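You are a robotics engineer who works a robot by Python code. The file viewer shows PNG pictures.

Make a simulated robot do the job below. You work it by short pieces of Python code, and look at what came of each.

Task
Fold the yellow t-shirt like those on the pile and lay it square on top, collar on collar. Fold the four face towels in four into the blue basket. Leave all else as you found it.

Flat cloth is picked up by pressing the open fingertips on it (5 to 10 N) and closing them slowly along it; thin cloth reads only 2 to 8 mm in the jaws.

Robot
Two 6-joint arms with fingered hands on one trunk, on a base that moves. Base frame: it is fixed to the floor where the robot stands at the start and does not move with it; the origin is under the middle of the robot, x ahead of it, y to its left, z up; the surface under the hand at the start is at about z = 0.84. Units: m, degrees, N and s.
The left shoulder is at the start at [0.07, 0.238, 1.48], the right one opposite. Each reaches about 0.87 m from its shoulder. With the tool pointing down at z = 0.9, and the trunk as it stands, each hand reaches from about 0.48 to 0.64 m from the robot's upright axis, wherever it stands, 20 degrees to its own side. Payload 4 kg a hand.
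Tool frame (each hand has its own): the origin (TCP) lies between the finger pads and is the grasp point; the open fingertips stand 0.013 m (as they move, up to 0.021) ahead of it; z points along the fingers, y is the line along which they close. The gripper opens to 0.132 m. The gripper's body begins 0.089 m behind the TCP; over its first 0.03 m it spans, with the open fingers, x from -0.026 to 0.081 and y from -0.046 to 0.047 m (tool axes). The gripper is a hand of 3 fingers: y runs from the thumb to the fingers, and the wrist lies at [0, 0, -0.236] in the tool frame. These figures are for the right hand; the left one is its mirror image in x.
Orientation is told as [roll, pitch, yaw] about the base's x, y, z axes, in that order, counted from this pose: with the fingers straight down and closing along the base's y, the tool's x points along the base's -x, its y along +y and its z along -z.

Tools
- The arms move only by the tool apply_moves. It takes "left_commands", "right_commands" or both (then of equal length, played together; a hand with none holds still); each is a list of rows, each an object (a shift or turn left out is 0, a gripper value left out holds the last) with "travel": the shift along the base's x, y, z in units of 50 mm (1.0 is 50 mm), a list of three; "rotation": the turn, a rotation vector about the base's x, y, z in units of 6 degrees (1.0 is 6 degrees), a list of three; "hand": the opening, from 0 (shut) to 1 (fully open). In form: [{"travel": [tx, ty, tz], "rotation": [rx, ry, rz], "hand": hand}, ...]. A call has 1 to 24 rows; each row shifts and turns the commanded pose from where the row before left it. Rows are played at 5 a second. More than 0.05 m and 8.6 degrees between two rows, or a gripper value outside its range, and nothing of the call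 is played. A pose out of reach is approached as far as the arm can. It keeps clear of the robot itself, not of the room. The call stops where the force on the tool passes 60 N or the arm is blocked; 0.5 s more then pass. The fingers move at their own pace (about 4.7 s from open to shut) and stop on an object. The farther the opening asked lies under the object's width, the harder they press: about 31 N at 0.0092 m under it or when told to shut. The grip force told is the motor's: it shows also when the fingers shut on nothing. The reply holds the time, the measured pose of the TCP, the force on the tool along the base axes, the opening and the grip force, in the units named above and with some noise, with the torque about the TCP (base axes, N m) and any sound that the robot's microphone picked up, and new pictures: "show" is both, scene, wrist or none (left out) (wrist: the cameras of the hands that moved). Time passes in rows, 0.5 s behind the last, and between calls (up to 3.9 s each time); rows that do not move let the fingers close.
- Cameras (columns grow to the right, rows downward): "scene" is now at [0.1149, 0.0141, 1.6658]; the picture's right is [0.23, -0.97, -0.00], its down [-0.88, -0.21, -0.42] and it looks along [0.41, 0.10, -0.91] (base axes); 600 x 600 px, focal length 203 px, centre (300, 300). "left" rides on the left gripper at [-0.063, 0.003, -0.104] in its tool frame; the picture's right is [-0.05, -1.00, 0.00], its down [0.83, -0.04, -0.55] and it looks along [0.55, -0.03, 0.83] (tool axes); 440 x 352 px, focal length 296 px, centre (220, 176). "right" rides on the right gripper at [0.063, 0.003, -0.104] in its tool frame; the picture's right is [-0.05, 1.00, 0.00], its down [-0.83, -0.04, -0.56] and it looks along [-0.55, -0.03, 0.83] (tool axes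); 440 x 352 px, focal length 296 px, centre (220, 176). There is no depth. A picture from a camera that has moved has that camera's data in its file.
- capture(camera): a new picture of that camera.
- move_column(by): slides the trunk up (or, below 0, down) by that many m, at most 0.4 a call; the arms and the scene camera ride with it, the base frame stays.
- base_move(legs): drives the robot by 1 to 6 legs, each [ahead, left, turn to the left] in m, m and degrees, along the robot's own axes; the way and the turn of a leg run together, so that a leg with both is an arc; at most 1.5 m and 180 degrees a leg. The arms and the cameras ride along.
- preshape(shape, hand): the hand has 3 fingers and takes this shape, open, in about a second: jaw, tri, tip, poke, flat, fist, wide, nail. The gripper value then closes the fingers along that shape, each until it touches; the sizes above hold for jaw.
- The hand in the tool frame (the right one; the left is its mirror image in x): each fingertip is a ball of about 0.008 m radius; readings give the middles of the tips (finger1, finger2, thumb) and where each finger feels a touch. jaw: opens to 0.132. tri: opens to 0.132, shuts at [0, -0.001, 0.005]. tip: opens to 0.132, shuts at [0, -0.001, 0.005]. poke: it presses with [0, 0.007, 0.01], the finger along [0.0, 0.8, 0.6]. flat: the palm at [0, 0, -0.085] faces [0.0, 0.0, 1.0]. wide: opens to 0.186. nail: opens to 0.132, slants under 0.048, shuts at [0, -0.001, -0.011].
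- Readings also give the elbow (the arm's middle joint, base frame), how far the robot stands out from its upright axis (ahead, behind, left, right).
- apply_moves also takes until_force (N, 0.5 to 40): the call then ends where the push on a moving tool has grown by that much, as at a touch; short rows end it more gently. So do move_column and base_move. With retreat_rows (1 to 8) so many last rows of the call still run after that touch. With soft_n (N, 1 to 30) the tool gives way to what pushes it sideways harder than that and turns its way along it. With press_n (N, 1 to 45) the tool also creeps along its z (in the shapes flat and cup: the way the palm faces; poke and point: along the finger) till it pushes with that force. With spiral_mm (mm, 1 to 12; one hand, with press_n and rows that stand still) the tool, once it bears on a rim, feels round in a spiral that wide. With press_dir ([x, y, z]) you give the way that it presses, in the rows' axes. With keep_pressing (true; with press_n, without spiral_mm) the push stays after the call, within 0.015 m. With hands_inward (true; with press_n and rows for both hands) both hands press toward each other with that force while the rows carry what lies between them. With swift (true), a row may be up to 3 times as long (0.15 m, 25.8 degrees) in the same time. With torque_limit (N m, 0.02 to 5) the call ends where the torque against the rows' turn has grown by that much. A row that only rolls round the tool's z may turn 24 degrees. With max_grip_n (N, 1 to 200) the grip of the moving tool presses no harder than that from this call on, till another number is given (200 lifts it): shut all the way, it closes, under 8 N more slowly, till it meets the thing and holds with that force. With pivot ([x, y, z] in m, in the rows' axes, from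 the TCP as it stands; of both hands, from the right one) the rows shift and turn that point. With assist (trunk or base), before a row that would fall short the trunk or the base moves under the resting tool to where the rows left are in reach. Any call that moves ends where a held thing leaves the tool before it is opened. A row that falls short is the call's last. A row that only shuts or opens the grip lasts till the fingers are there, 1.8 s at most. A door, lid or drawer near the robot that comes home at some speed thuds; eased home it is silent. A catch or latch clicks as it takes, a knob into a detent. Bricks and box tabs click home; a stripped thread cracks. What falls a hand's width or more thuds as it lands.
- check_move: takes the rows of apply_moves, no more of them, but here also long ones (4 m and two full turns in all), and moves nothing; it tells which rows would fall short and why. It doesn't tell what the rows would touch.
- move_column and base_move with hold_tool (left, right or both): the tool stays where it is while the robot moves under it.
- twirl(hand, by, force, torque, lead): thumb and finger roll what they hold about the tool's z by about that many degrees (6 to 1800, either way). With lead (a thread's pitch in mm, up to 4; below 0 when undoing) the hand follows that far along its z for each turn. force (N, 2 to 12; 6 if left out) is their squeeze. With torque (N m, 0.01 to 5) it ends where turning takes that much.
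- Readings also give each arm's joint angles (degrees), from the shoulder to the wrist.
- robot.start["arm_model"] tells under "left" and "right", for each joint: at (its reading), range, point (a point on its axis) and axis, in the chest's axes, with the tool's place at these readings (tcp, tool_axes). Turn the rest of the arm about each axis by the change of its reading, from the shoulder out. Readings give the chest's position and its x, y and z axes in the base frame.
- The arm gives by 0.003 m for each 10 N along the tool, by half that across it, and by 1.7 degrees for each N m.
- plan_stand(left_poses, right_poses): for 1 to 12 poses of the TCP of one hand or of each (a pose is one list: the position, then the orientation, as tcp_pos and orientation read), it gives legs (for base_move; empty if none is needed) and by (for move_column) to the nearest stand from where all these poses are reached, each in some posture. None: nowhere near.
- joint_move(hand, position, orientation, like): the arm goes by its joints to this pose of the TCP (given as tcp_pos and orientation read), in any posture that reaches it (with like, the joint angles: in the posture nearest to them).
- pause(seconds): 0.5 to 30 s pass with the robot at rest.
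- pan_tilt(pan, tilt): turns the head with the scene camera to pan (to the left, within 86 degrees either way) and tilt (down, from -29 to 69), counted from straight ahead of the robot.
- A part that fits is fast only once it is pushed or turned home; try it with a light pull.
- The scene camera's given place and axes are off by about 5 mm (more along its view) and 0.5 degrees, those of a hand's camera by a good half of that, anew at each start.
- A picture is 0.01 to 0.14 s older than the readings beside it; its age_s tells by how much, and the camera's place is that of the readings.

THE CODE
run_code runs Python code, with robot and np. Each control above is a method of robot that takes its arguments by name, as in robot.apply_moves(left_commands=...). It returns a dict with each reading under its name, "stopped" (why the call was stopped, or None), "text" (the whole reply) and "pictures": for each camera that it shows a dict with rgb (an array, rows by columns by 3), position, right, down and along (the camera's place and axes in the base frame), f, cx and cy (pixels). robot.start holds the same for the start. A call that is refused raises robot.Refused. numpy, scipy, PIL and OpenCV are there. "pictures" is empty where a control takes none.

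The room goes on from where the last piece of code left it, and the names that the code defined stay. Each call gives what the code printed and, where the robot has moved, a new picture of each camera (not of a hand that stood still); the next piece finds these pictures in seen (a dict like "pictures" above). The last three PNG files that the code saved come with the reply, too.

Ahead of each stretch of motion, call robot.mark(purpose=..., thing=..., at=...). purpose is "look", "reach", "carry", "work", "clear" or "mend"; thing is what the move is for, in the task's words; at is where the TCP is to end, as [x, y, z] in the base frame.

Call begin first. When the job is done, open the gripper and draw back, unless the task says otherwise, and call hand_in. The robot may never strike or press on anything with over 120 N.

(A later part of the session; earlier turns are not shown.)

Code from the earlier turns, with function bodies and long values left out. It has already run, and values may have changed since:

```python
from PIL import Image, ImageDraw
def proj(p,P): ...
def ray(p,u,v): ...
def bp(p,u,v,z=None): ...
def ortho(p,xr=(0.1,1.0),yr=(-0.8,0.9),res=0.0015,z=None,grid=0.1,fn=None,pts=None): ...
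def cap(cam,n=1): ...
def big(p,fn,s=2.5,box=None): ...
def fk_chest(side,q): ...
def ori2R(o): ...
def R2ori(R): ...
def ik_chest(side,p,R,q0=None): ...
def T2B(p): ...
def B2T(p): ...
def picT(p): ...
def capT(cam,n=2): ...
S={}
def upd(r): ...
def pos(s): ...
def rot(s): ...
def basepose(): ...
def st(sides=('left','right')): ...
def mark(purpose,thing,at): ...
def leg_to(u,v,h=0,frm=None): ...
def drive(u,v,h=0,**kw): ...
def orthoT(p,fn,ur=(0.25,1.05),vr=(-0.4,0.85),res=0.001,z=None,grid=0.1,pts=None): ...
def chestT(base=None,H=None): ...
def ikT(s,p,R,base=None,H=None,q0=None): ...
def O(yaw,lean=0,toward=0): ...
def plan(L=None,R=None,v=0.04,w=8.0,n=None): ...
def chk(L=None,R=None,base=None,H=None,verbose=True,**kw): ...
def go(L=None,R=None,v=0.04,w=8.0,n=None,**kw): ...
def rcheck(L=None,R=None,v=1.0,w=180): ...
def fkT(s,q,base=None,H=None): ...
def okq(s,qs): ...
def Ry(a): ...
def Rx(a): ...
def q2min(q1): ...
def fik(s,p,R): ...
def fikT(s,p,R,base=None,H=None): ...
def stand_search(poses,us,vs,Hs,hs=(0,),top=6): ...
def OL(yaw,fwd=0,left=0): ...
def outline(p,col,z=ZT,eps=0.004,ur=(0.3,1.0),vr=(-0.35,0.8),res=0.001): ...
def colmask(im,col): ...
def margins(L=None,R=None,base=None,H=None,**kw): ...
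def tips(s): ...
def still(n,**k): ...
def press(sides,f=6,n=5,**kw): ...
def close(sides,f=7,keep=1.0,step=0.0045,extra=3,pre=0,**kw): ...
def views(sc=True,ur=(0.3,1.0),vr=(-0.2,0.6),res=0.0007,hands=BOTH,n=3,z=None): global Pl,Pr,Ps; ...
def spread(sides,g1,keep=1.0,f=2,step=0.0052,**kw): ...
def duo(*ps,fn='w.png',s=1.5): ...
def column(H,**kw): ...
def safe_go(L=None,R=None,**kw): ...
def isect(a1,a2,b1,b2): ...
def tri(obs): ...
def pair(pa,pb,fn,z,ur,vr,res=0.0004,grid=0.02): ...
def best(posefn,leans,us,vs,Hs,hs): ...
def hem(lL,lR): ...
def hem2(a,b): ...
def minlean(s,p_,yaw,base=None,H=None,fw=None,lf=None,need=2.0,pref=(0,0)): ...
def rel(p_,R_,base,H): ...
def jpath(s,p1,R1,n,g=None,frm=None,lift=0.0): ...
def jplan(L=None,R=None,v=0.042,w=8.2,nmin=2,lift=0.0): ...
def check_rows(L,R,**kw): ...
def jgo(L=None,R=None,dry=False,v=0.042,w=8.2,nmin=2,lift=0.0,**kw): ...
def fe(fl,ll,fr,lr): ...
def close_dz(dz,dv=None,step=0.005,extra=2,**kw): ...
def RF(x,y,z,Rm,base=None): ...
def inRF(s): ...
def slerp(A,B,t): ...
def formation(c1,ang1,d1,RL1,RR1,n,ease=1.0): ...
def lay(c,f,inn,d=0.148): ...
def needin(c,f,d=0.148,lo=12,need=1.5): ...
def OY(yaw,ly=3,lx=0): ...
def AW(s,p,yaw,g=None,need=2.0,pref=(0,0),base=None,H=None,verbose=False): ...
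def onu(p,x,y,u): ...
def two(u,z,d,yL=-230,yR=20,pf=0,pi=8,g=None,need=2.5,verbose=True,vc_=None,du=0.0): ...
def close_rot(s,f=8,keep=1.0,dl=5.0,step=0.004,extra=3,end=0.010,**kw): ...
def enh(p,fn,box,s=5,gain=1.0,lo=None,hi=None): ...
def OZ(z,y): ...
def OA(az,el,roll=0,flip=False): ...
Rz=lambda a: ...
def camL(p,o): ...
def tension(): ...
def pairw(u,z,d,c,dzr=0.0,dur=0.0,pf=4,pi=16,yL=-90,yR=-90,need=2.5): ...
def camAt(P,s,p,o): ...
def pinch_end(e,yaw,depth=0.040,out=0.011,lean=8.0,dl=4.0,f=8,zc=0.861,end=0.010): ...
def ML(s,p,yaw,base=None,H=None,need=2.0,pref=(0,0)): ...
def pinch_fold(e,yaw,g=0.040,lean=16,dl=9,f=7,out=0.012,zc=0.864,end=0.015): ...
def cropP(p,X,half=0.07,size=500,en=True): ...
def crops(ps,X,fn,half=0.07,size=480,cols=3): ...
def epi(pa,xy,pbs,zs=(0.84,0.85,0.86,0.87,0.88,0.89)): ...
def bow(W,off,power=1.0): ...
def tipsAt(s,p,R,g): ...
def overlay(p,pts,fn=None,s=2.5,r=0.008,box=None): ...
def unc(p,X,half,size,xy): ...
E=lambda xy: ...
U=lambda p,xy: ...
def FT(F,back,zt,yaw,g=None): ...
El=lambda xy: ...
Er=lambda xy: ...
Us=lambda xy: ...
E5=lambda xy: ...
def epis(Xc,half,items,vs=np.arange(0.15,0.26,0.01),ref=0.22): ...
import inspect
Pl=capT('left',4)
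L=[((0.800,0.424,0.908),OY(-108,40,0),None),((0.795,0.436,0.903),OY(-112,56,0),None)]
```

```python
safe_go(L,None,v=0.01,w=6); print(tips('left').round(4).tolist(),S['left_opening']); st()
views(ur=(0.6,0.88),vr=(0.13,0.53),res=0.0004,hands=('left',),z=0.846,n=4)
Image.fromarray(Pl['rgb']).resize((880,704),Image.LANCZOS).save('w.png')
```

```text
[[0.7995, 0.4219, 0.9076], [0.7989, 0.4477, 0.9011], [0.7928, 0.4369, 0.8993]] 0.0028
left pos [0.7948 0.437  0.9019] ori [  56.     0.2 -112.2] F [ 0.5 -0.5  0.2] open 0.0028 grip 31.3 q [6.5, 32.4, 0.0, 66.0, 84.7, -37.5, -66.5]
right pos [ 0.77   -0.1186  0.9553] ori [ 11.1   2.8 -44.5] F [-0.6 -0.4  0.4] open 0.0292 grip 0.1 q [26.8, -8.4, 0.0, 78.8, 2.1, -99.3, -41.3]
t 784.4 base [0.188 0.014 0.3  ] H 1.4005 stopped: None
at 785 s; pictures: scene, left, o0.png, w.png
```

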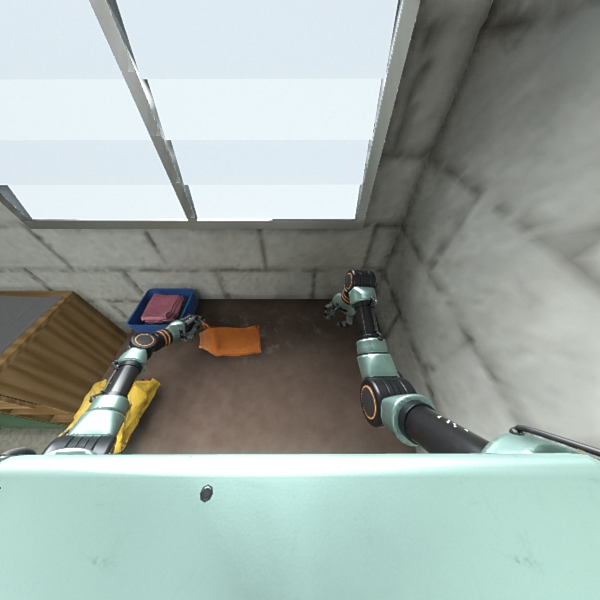

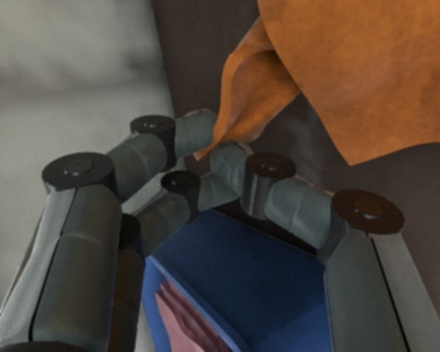

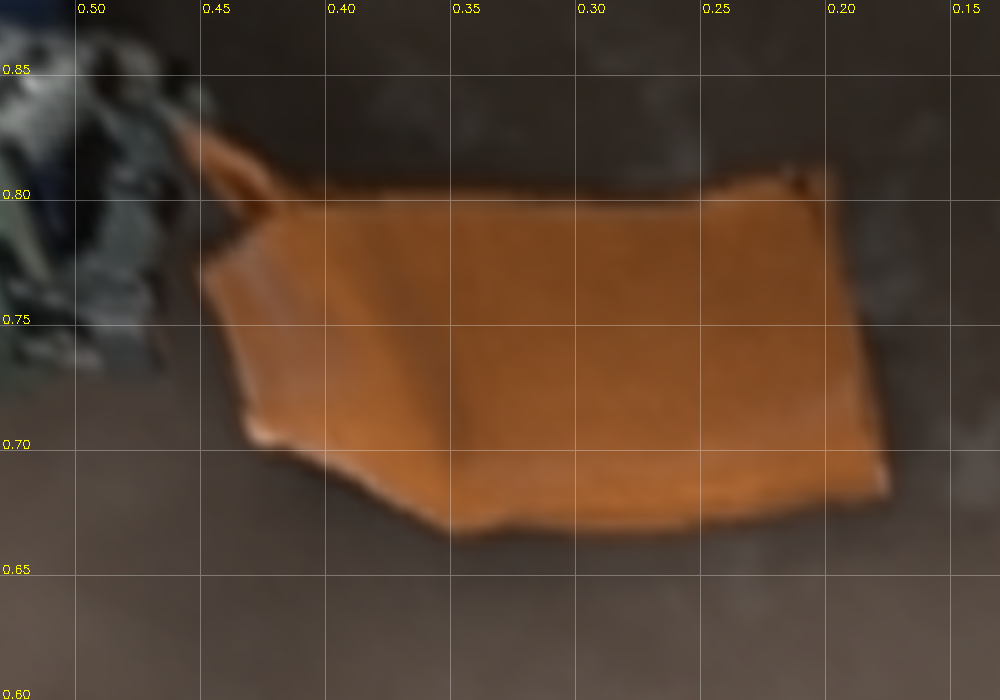

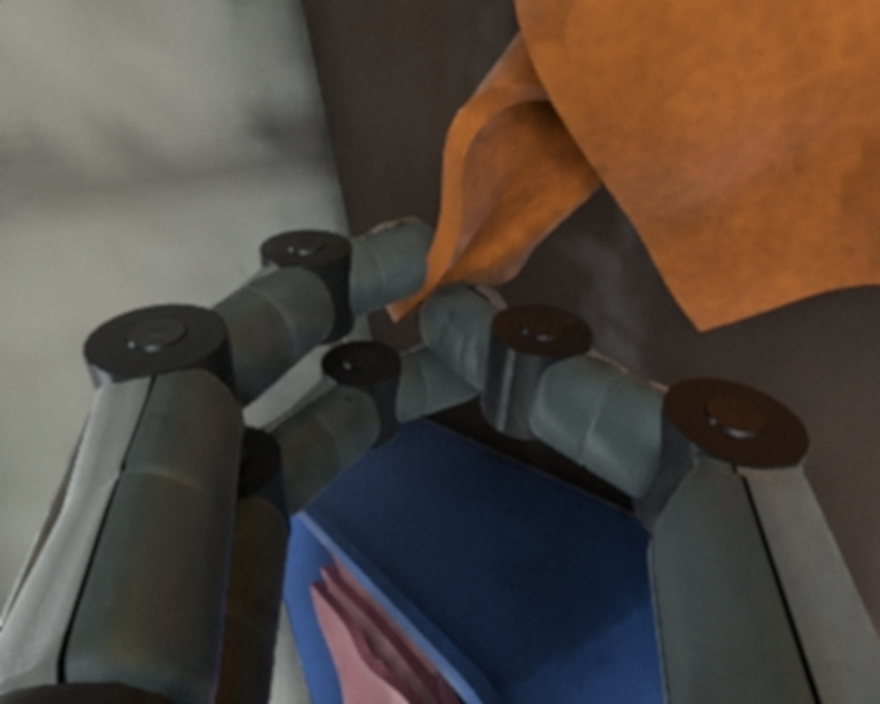

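```python
L=[((0.800,0.442,0.886),OY(-112,46,0),None),((0.804,0.446,0.872),OY(-112,36,0),None)]
safe_go(L,None,v=0.01,w=6); Pa=capT('left',1)
safe_go([((0.806,0.450,0.876),OY(-112,32,0),0.026)],None,n=3); Pb=capT('left',1)
safe_go([((0.800,0.456,0.905),OY(-118,22,0),0.03),((0.775,0.44,0.94),OL(-140,8,-4),0.03)],None,v=[0.016,0.025],w=7); st()
views(ur=(0.6,0.88),vr=(0.13,0.53),res=0.0004,hands=('left',),z=0.846,n=4)
Image.fromarray(np.hstack([Pa['rgb'],Pb['rgb'],Pl['rgb']])).resize((1650,440),Image.LANCZOS).save('w.png')
orthoT(Pl,'o1.png',ur=(0.62,0.86),vr=(0.28,0.51),res=0.0003,z=0.848,grid=0.02)
```

```text
left pos [0.7749 0.4404 0.9406] ori [   8.3    3.5 -139.7] F [ 0.3 -0.1  0.2] open 0.0297 grip 0.1 q [29.1, 25.2, 0.0, 66.6, 27.4, -90.2, -59.5]
right pos [ 0.77   -0.1188  0.9553] ori [ 11.1   2.8 -44.5] F [-0.7 -0.3  0.3] open 0.0292 grip 0.0 q [26.7, -8.4, 0.0, 79.0, 2.0, -99.4, -41.3]
t 789.3 base [0.188 0.014 0.3  ] H 1.4005 stopped: None
at 789 s; pictures: scene, left, o0.png, w.png, o1.png
```

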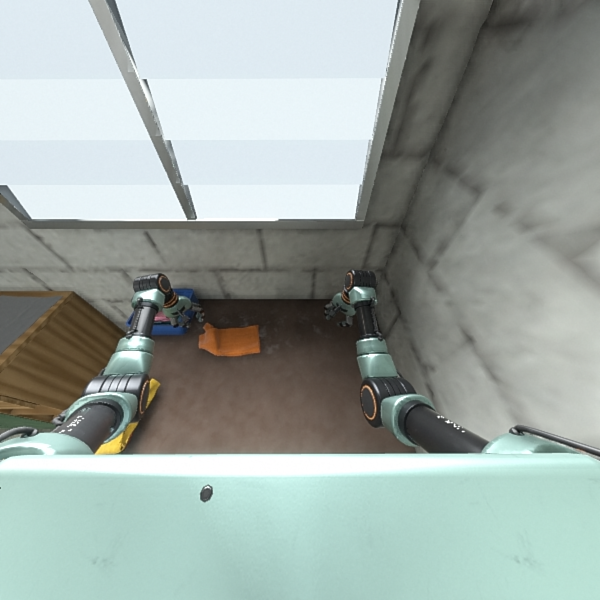

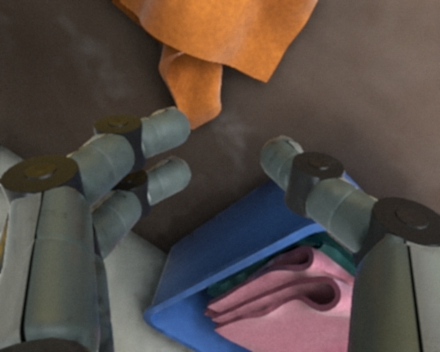

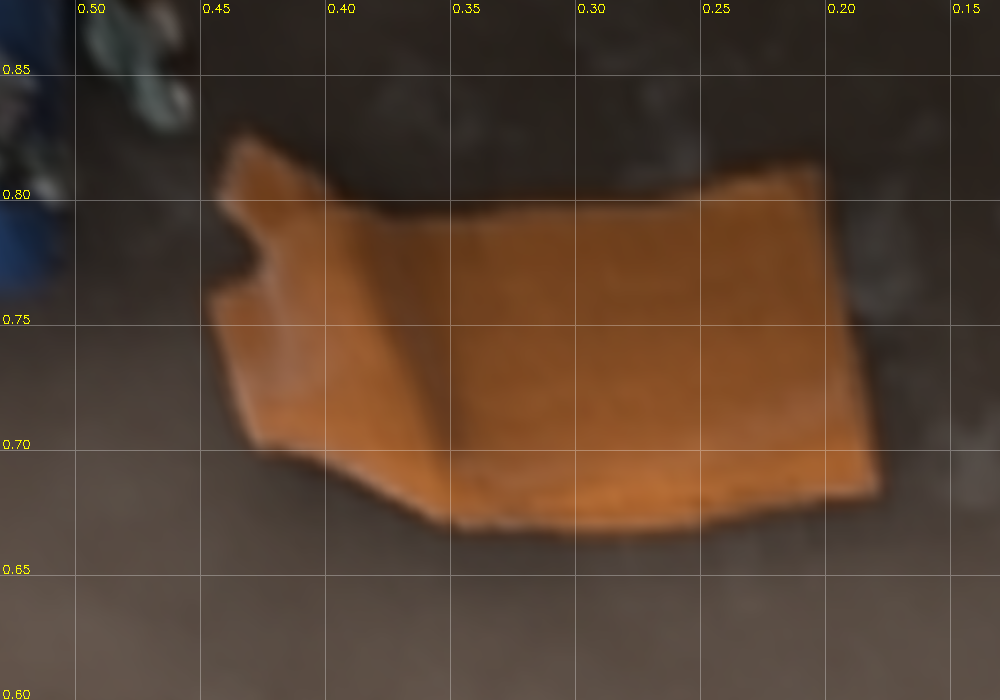

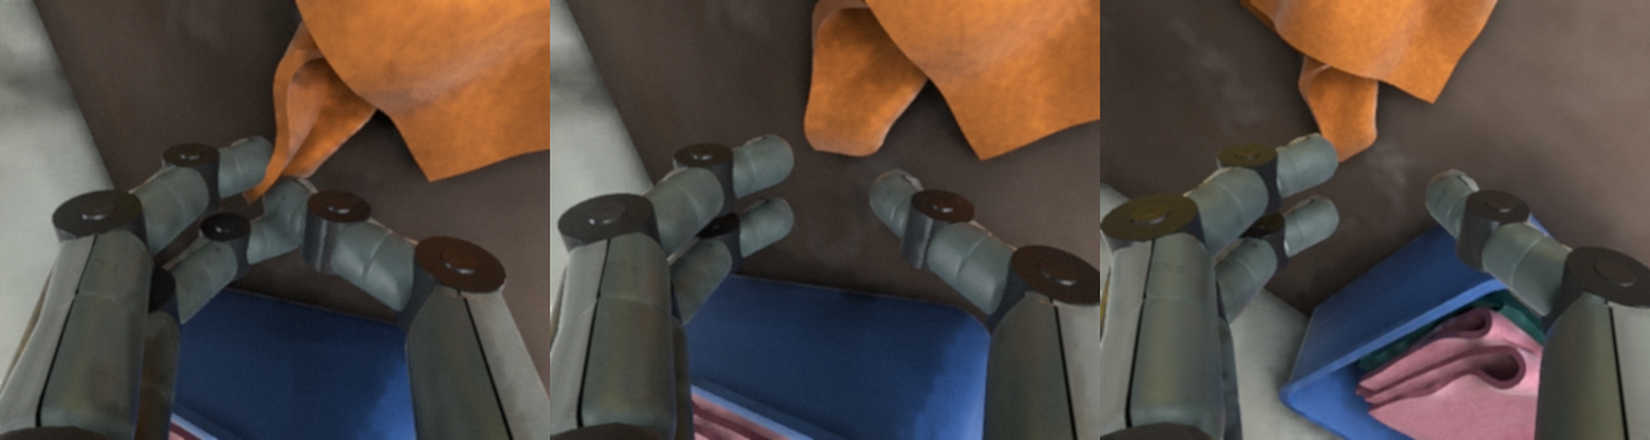

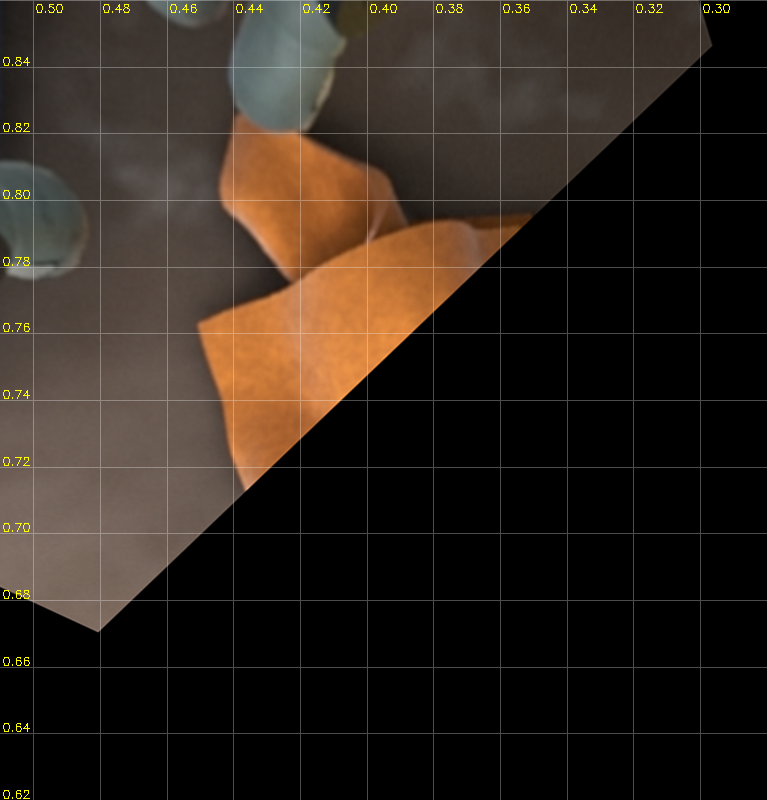

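```python
mark('mend','orange face towel',(0.708,0.418,0.86))
safe_go([((0.708,0.420,0.915),OY(-100,16,0),0.028)],None,v=0.025,w=8); st()
Pq=Pl
views(ur=(0.6,0.88),vr=(0.13,0.53),res=0.0004,hands=('left',),z=0.846,n=4)
Image.fromarray(Pl['rgb']).resize((880,704),Image.LANCZOS).save('w.png')
orthoT(Pl,'o1.png',ur=(0.62,0.84),vr=(0.30,0.50),res=0.00025,z=0.853,grid=0.02)
```

```text
left pos [0.7084 0.419  0.9148] ori [  16.     0.2 -100.1] F [0.6 0.1 0.8] open 0.0281 grip 0.0 q [7.1, 29.9, 0.0, 90.3, 32.5, -81.5, -10.1]
right pos [ 0.7697 -0.1189  0.9554] ori [ 11.1   2.8 -44.5] F [-1.  -0.3  0.4] open 0.0292 grip 0.0 q [26.8, -8.4, 0.0, 78.8, 2.1, -99.3, -41.3]
t 791.0 base [0.188 0.014 0.3  ] H 1.4005 stopped: None
at 791 s; pictures: scene, left, o0.png, w.png, o1.png
```

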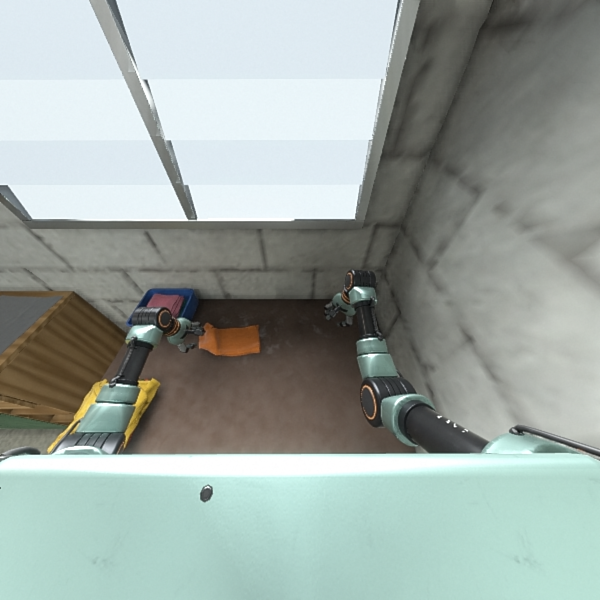

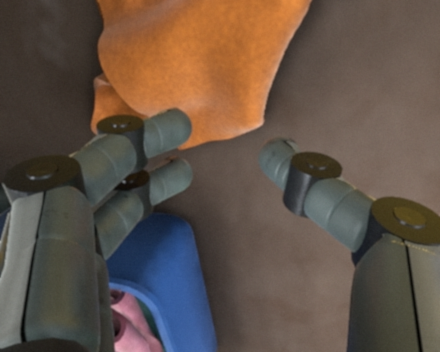

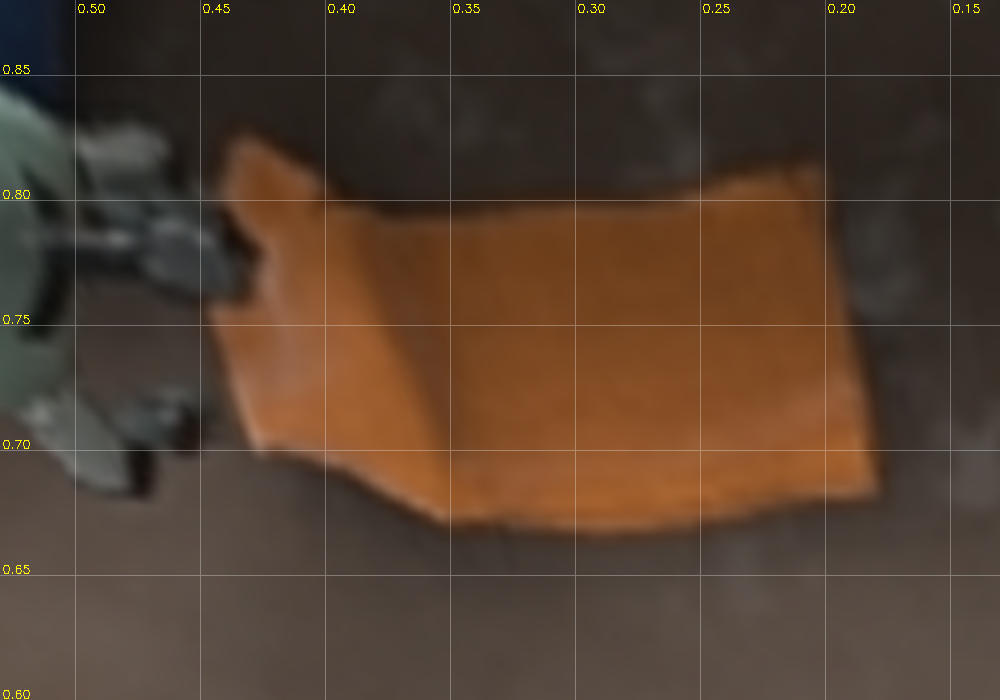

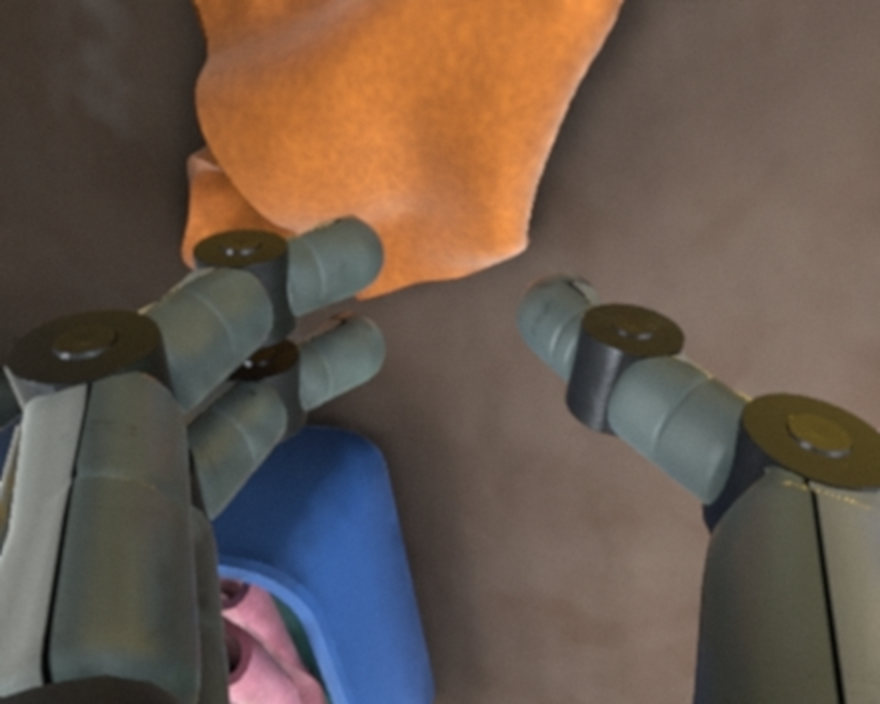

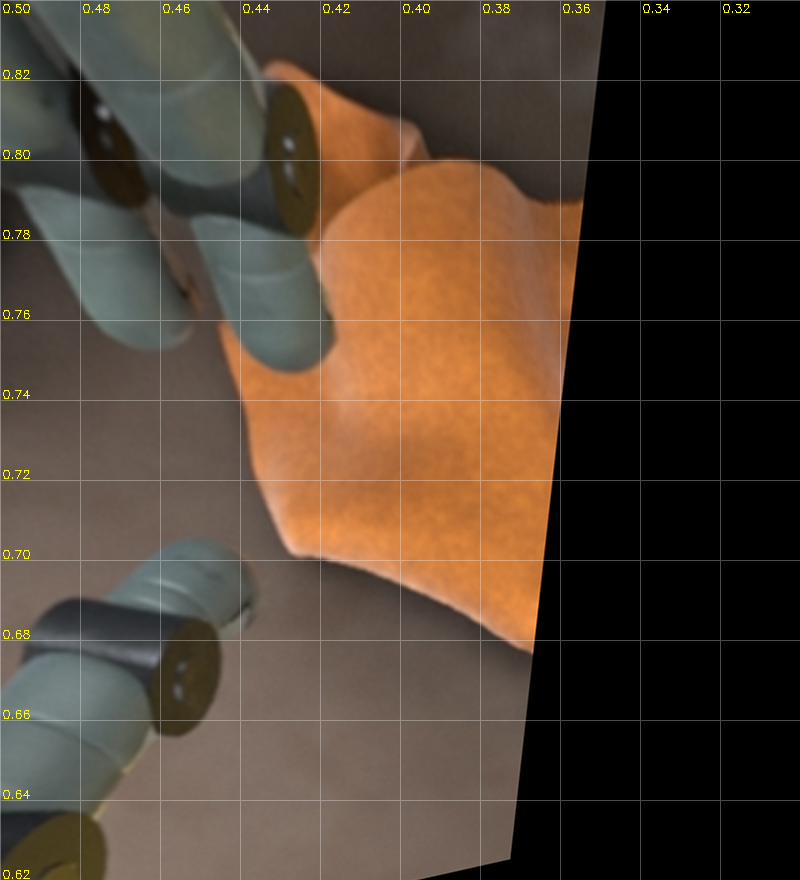

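```python
P1=pinch_fold((0.699,0.413),-102,g=0.029,lean=16,dl=9,zc=0.863,end=0.011)
P2=capT('left',2)
Image.fromarray(np.hstack([P1['rgb'],P2['rgb']])).resize((1760,704),Image.LANCZOS).save('w.png')
```

```text
pressed [[0.7278, 0.3937, 0.861], [0.7326, 0.418, 0.8618], [0.6866, 0.4155, 0.8499]] [-1.8  0.6  7. ]
closed [[0.7242, 0.3945, 0.8543], [0.7303, 0.4179, 0.8544], [0.7129, 0.4102, 0.8503]] 0.0078 31.2
at 797 s; pictures: scene, left, w.png
```

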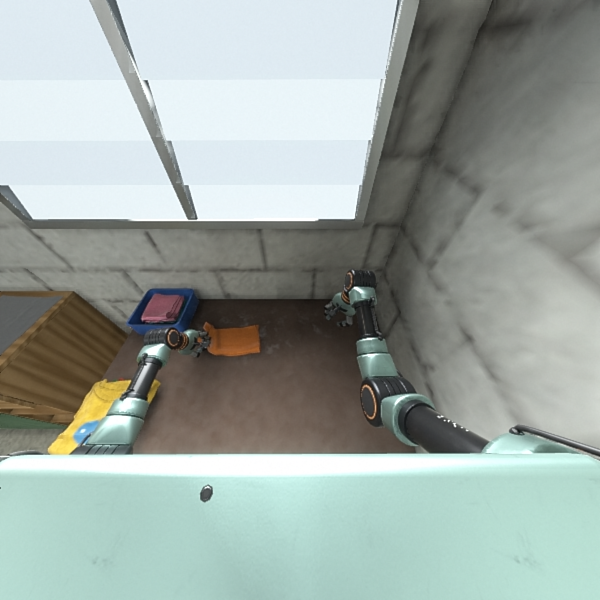

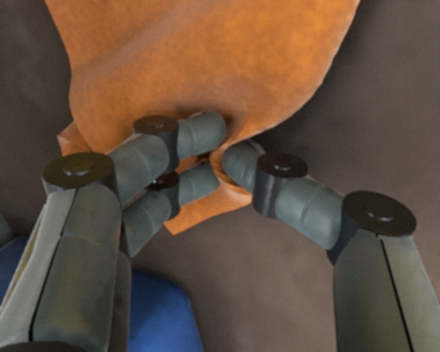

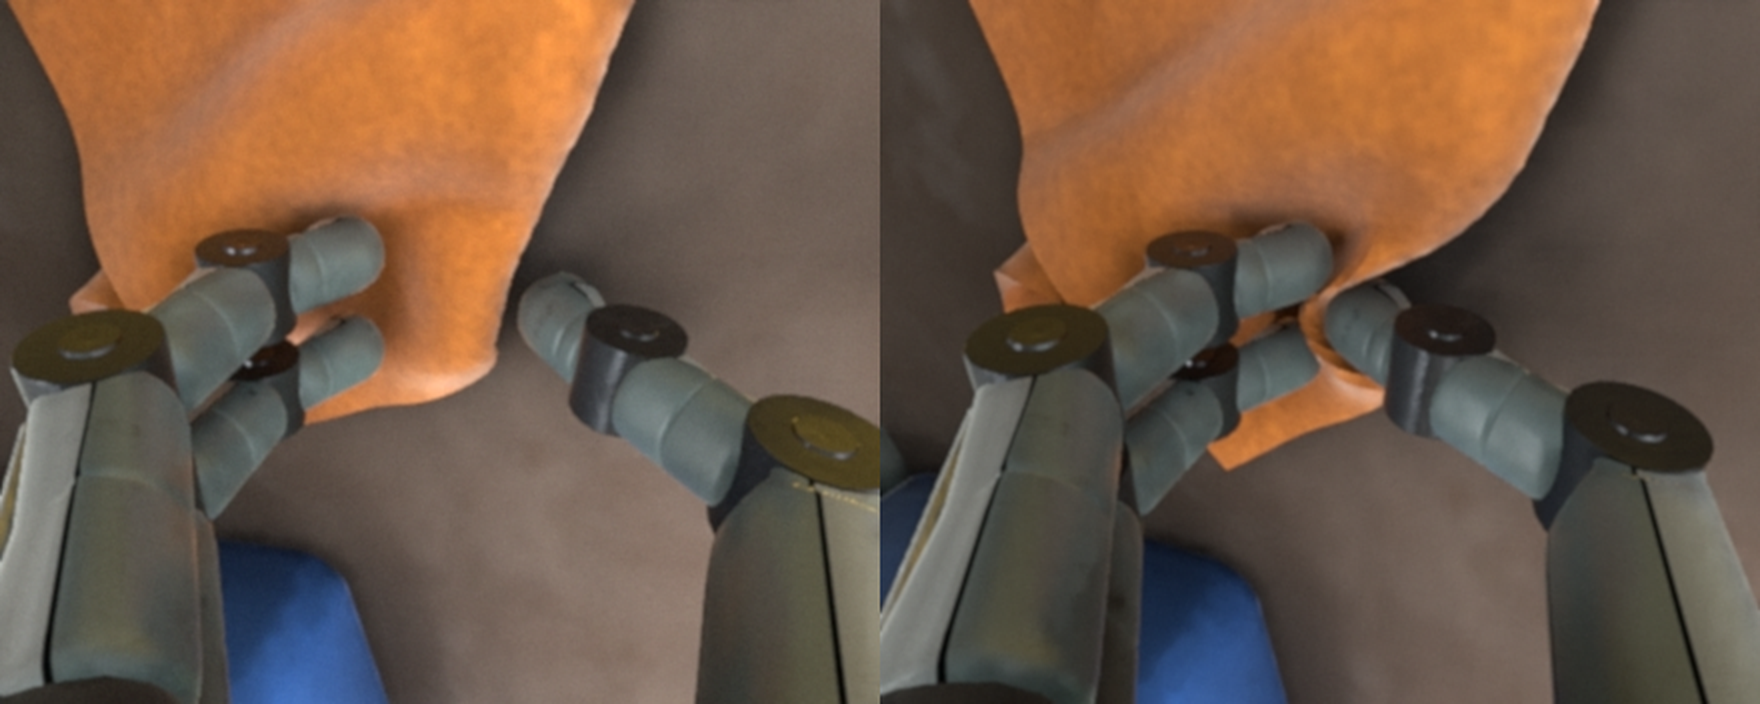

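```python
safe_go([((0.712,0.412,0.878),OY(-102,22,0),None),((0.675,0.422,0.895),OY(-102,20,0),None),((0.63,0.425,0.90),OY(-102,18,0),None)],None,v=[0.012,0.016,0.016]); print(S['left_opening']); st()
views(ur=(0.55,0.88),vr=(0.13,0.53),res=0.0004,hands=('left',),z=0.846,n=4)
Image.fromarray(Pl['rgb']).resize((880,704),Image.LANCZOS).save('w.png')
```

```text
0.0074
left pos [0.6309 0.4247 0.8978] ori [ 1.770e+01 -1.000e-01 -1.017e+02] F [0.8 0.2 0.1] open 0.0074 grip 31.0 q [-11.1, 40.7, 0.0, 102.3, 41.0, -70.7, -4.0]
right pos [ 0.77   -0.1187  0.9553] ori [ 11.1   2.8 -44.5] F [-0.9 -0.1  0.6] open 0.0292 grip 0.0 q [26.9, -8.4, 0.0, 78.7, 2.1, -99.2, -41.3]
t 799.0 base [0.188 0.014 0.3  ] H 1.4005 stopped: None
at 799 s; pictures: scene, left, o0.png, w.png
```

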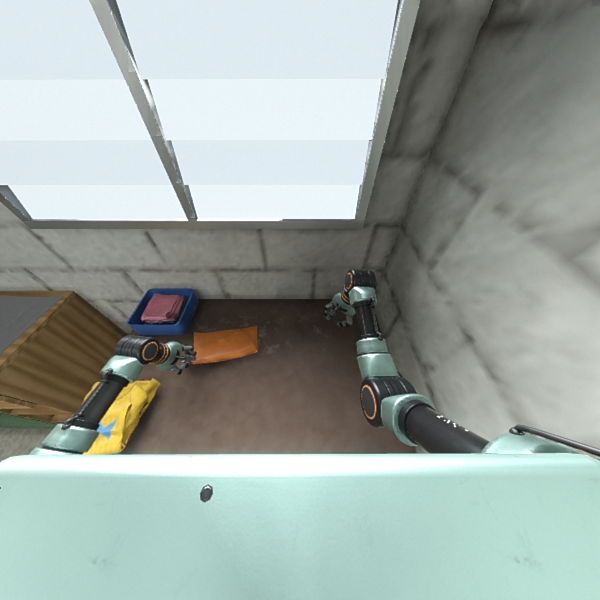

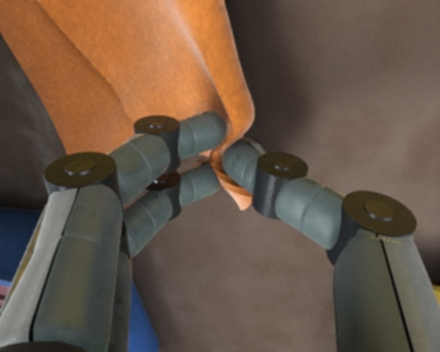

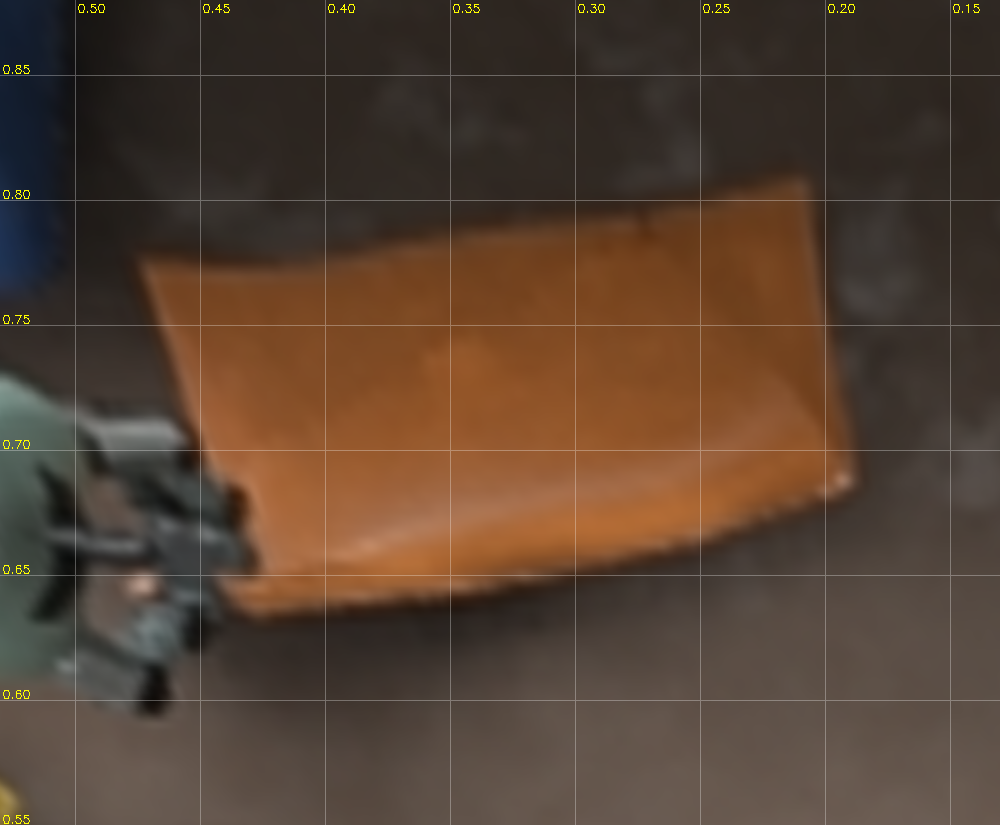

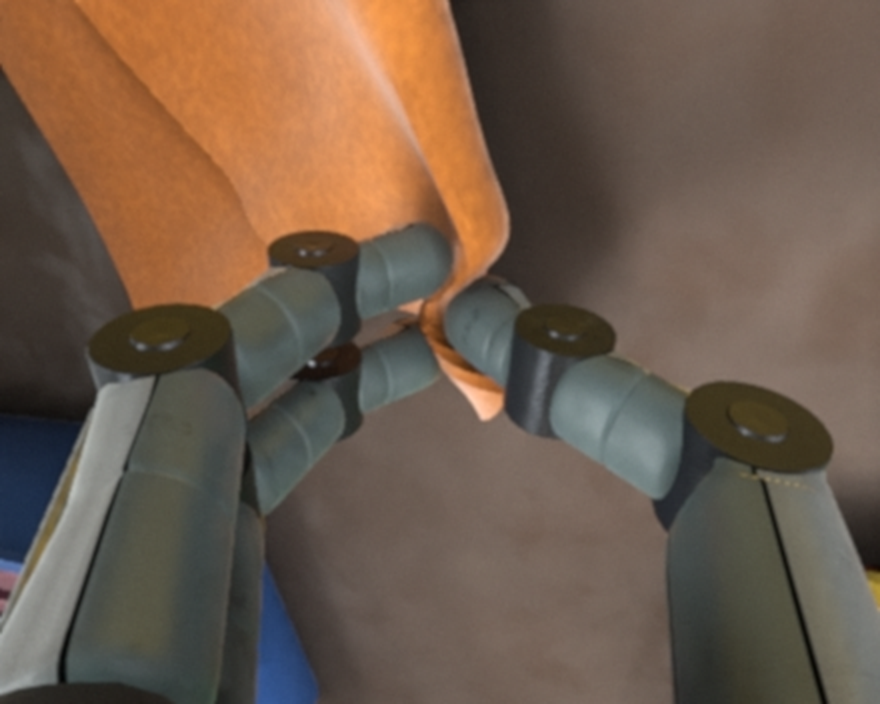

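```python
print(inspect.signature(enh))
Ps=capT('scene',10)
orthoT(Ps,'o0.png',ur=(0.6,0.84),vr=(0.16,0.5),res=0.0003,z=0.846,grid=None)
im=np.asarray(Image.open('o0.png').convert('RGB')).astype(float)
r_=im[...,0]; import cv2
d=r_-cv2.GaussianBlur(r_,(0,0),14); out=np.clip(im+ (d*3)[...,None],0,255).astype(np.uint8); Image.fromarray(out).save('o0.png')
orthoT(Pl,'o1.png',ur=(0.58,0.84),vr=(0.30,0.50),res=0.0003,z=0.848,grid=0.02)
```

```text
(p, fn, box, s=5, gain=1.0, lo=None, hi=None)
at 799 s; pictures: o0.png, o1.png
```

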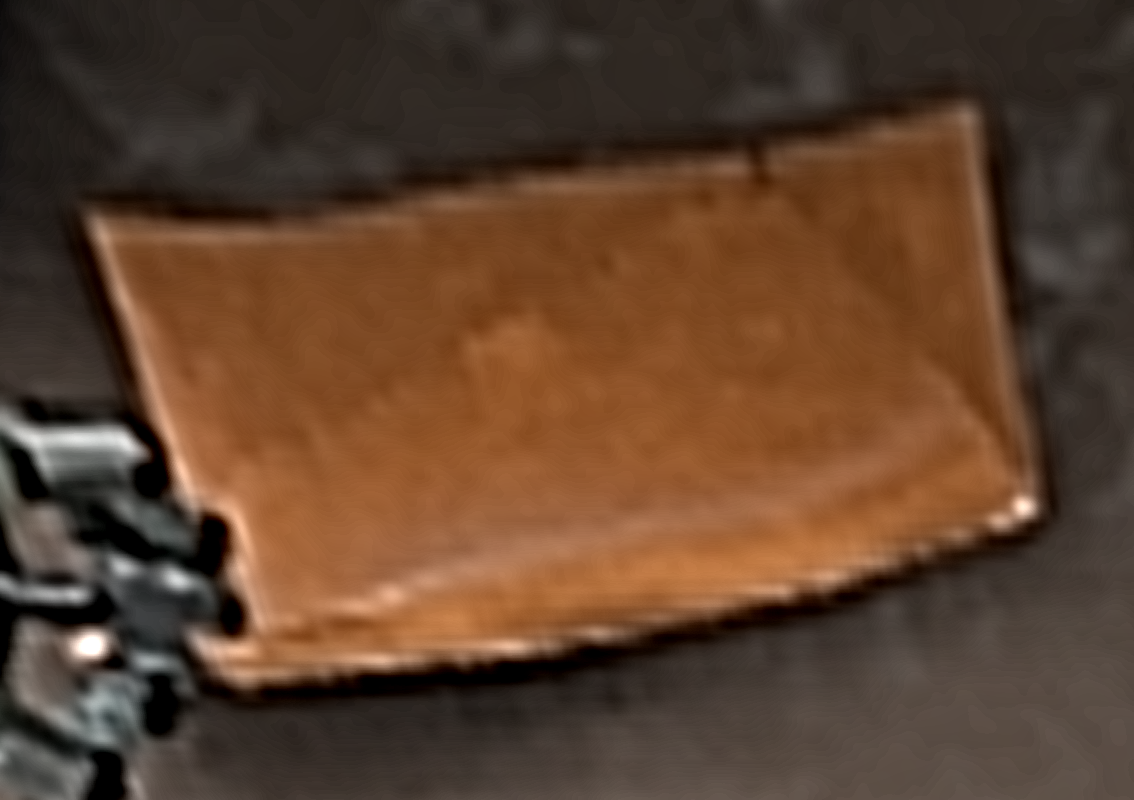

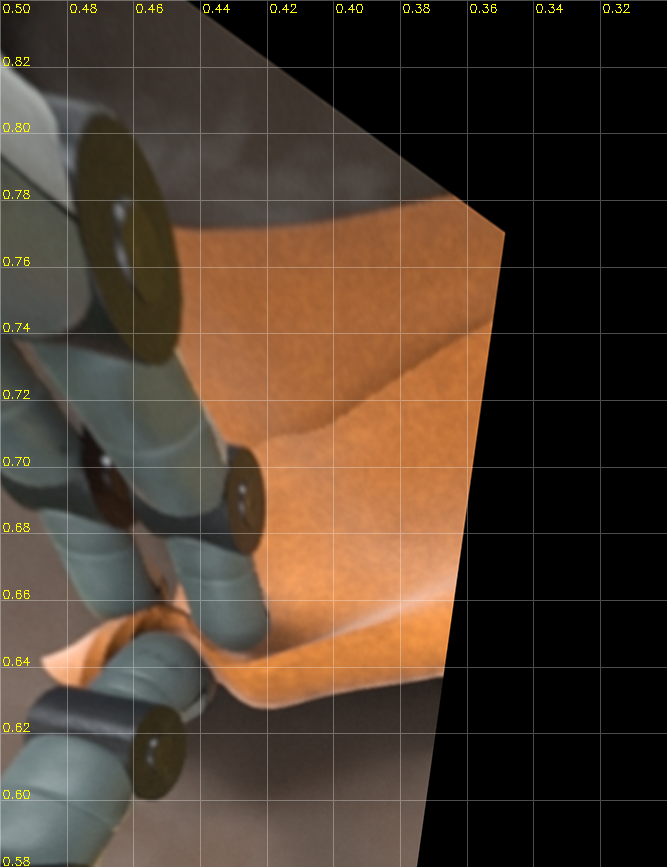

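```python
mark('mend','orange face towel',(0.716,0.448,0.87))
L=[((0.665,0.425,0.915),OY(-98,26,0),None),((0.705,0.432,0.912),OY(-94,32,0),None),((0.726,0.440,0.895),OY(-90,34,0),None)]
safe_go(L,None,v=0.018); print(S['left_opening']); st()
def hp(fn='o0.png',ur=(0.58,0.86),vr=(0.14,0.52),z=0.846,n=8):
    global Ps
    Ps=capT('scene',n); orthoT(Ps,fn,ur=ur,vr=vr,res=0.00035,z=z,grid=None)
    im=np.asarray(Image.open(fn).convert('RGB')).astype(float); r_=im[...,0]
    out=np.clip(im+((r_-cv2.GaussianBlur(r_,(0,0),12))*2.5)[...,None],0,255).astype(np.uint8)
    from PIL import ImageDraw
    I=Image.fromarray(out); D=ImageDraw.Draw(I)
    for v_ in np.arange(np.ceil(vr[0]/0.02)*0.02,vr[1],0.02):
        x=(vr[1]-v_)/0.00035; D.line([(x,0),(x,8)],fill=(255,255,0)); D.text((x+2,8),'%.2f'%v_,fill=(255,255,0))
        for u_ in np.arange(np.ceil(ur[0]/0.02)*0.02,ur[1],0.02): y=(ur[1]-u_)/0.00035; D.ellipse([x-1,y-1,x+1,y+1],fill=(0,255,255))
    for u_ in np.arange(np.ceil(ur[0]/0.02)*0.02,ur[1],0.02):
        y=(ur[1]-u_)/0.00035; D.text((2,y-5),'%.2f'%u_,fill=(255,255,0))
    I.save(fn)
hp(); Pl=capT('left',2); Image.fromarray(Pl['rgb']).resize((880,704),Image.LANCZOS).save('w.png')
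```

```text
0.0069
left pos [0.7268 0.4401 0.8944] ori [ 34.1   0.2 -90.1] F [0.7 0.3 0.3] open 0.0069 grip 30.8 q [-3.0, 32.3, 0.0, 91.1, 31.7, -53.6, 0.5]
right pos [ 0.7703 -0.1189  0.9551] ori [ 11.1   2.8 -44.5] F [-0.8 -0.2  0.5] open 0.0292 grip 0.2 q [26.8, -8.4, 0.0, 78.8, 2.1, -99.3, -41.3]
t 801.0 base [0.188 0.014 0.3  ] H 1.4005 stopped: None
at 801 s; pictures: scene, left, o0.png, w.png
```

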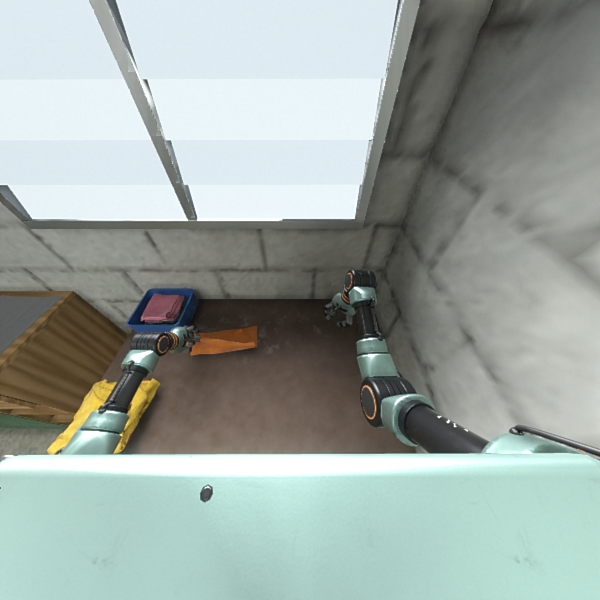

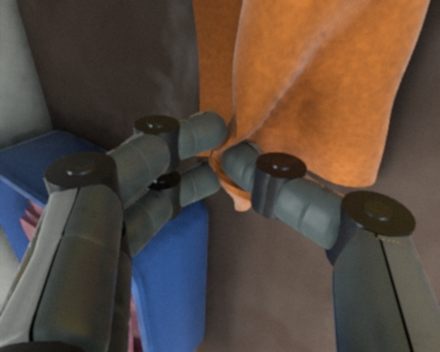

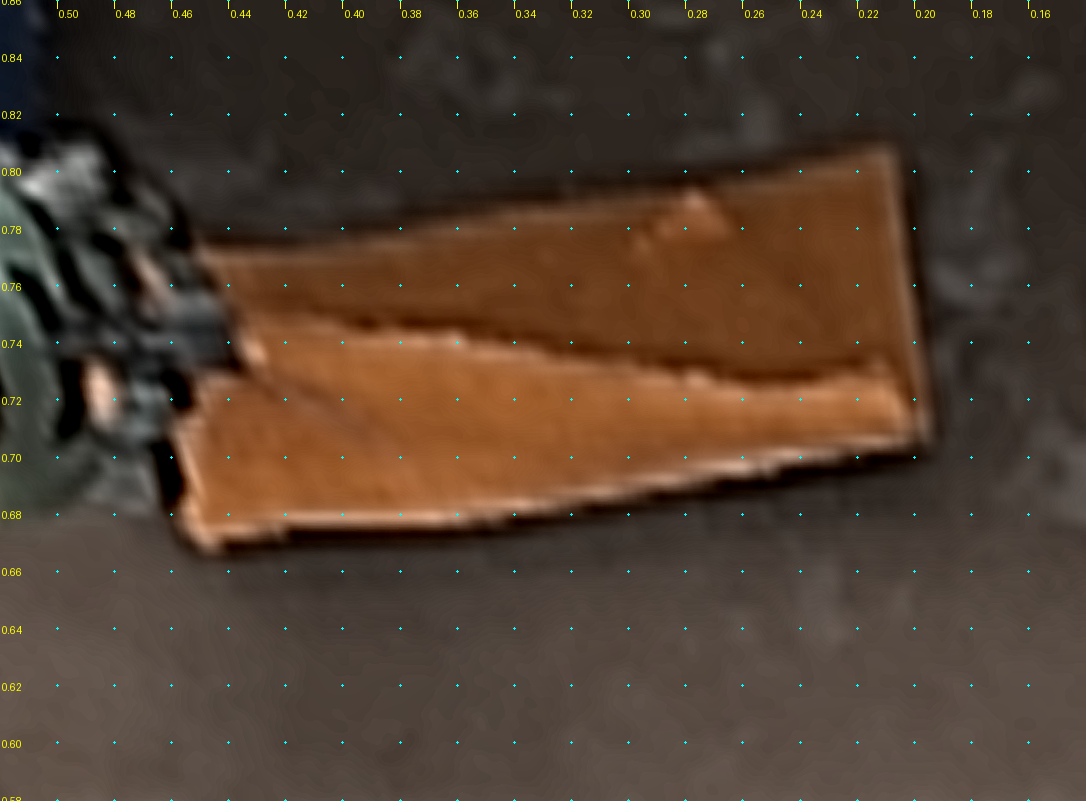

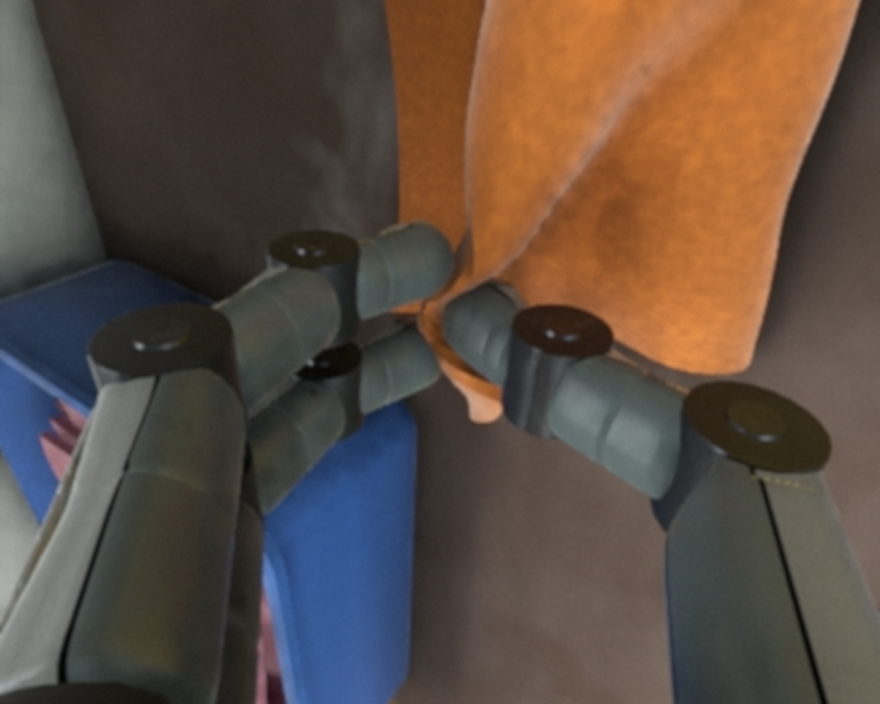

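```python
L=[((0.735,0.444,0.922),OY(-90,46,0),None),((0.752,0.448,0.922),OY(-90,56,0),None)]
print(margins(L,None))
safe_go(L,None,v=0.014,w=6); print(S['left_opening']); st()
hp(); Pl=capT('left',2); Image.fromarray(Pl['rgb']).resize((880,704),Image.LANCZOS).save('w.png')
```

```text
{'left': (25.8, 3, 4)}
0.0069
left pos [0.7512 0.4486 0.9222] ori [ 56.    0.1 -90. ] F [0.4 0.  0.4] open 0.0069 grip 30.9 q [-9.7, 33.6, 0.0, 90.3, 33.2, -24.4, 0.3]
right pos [ 0.77   -0.1189  0.9554] ori [ 11.1   2.8 -44.5] F [-0.8 -0.3  0.4] open 0.0292 grip 0.0 q [26.9, -8.4, 0.0, 78.7, 2.1, -99.3, -41.3]
t 802.7 base [0.188 0.014 0.3  ] H 1.4005 stopped: None
at 803 s; pictures: scene, left, o0.png, w.png
```

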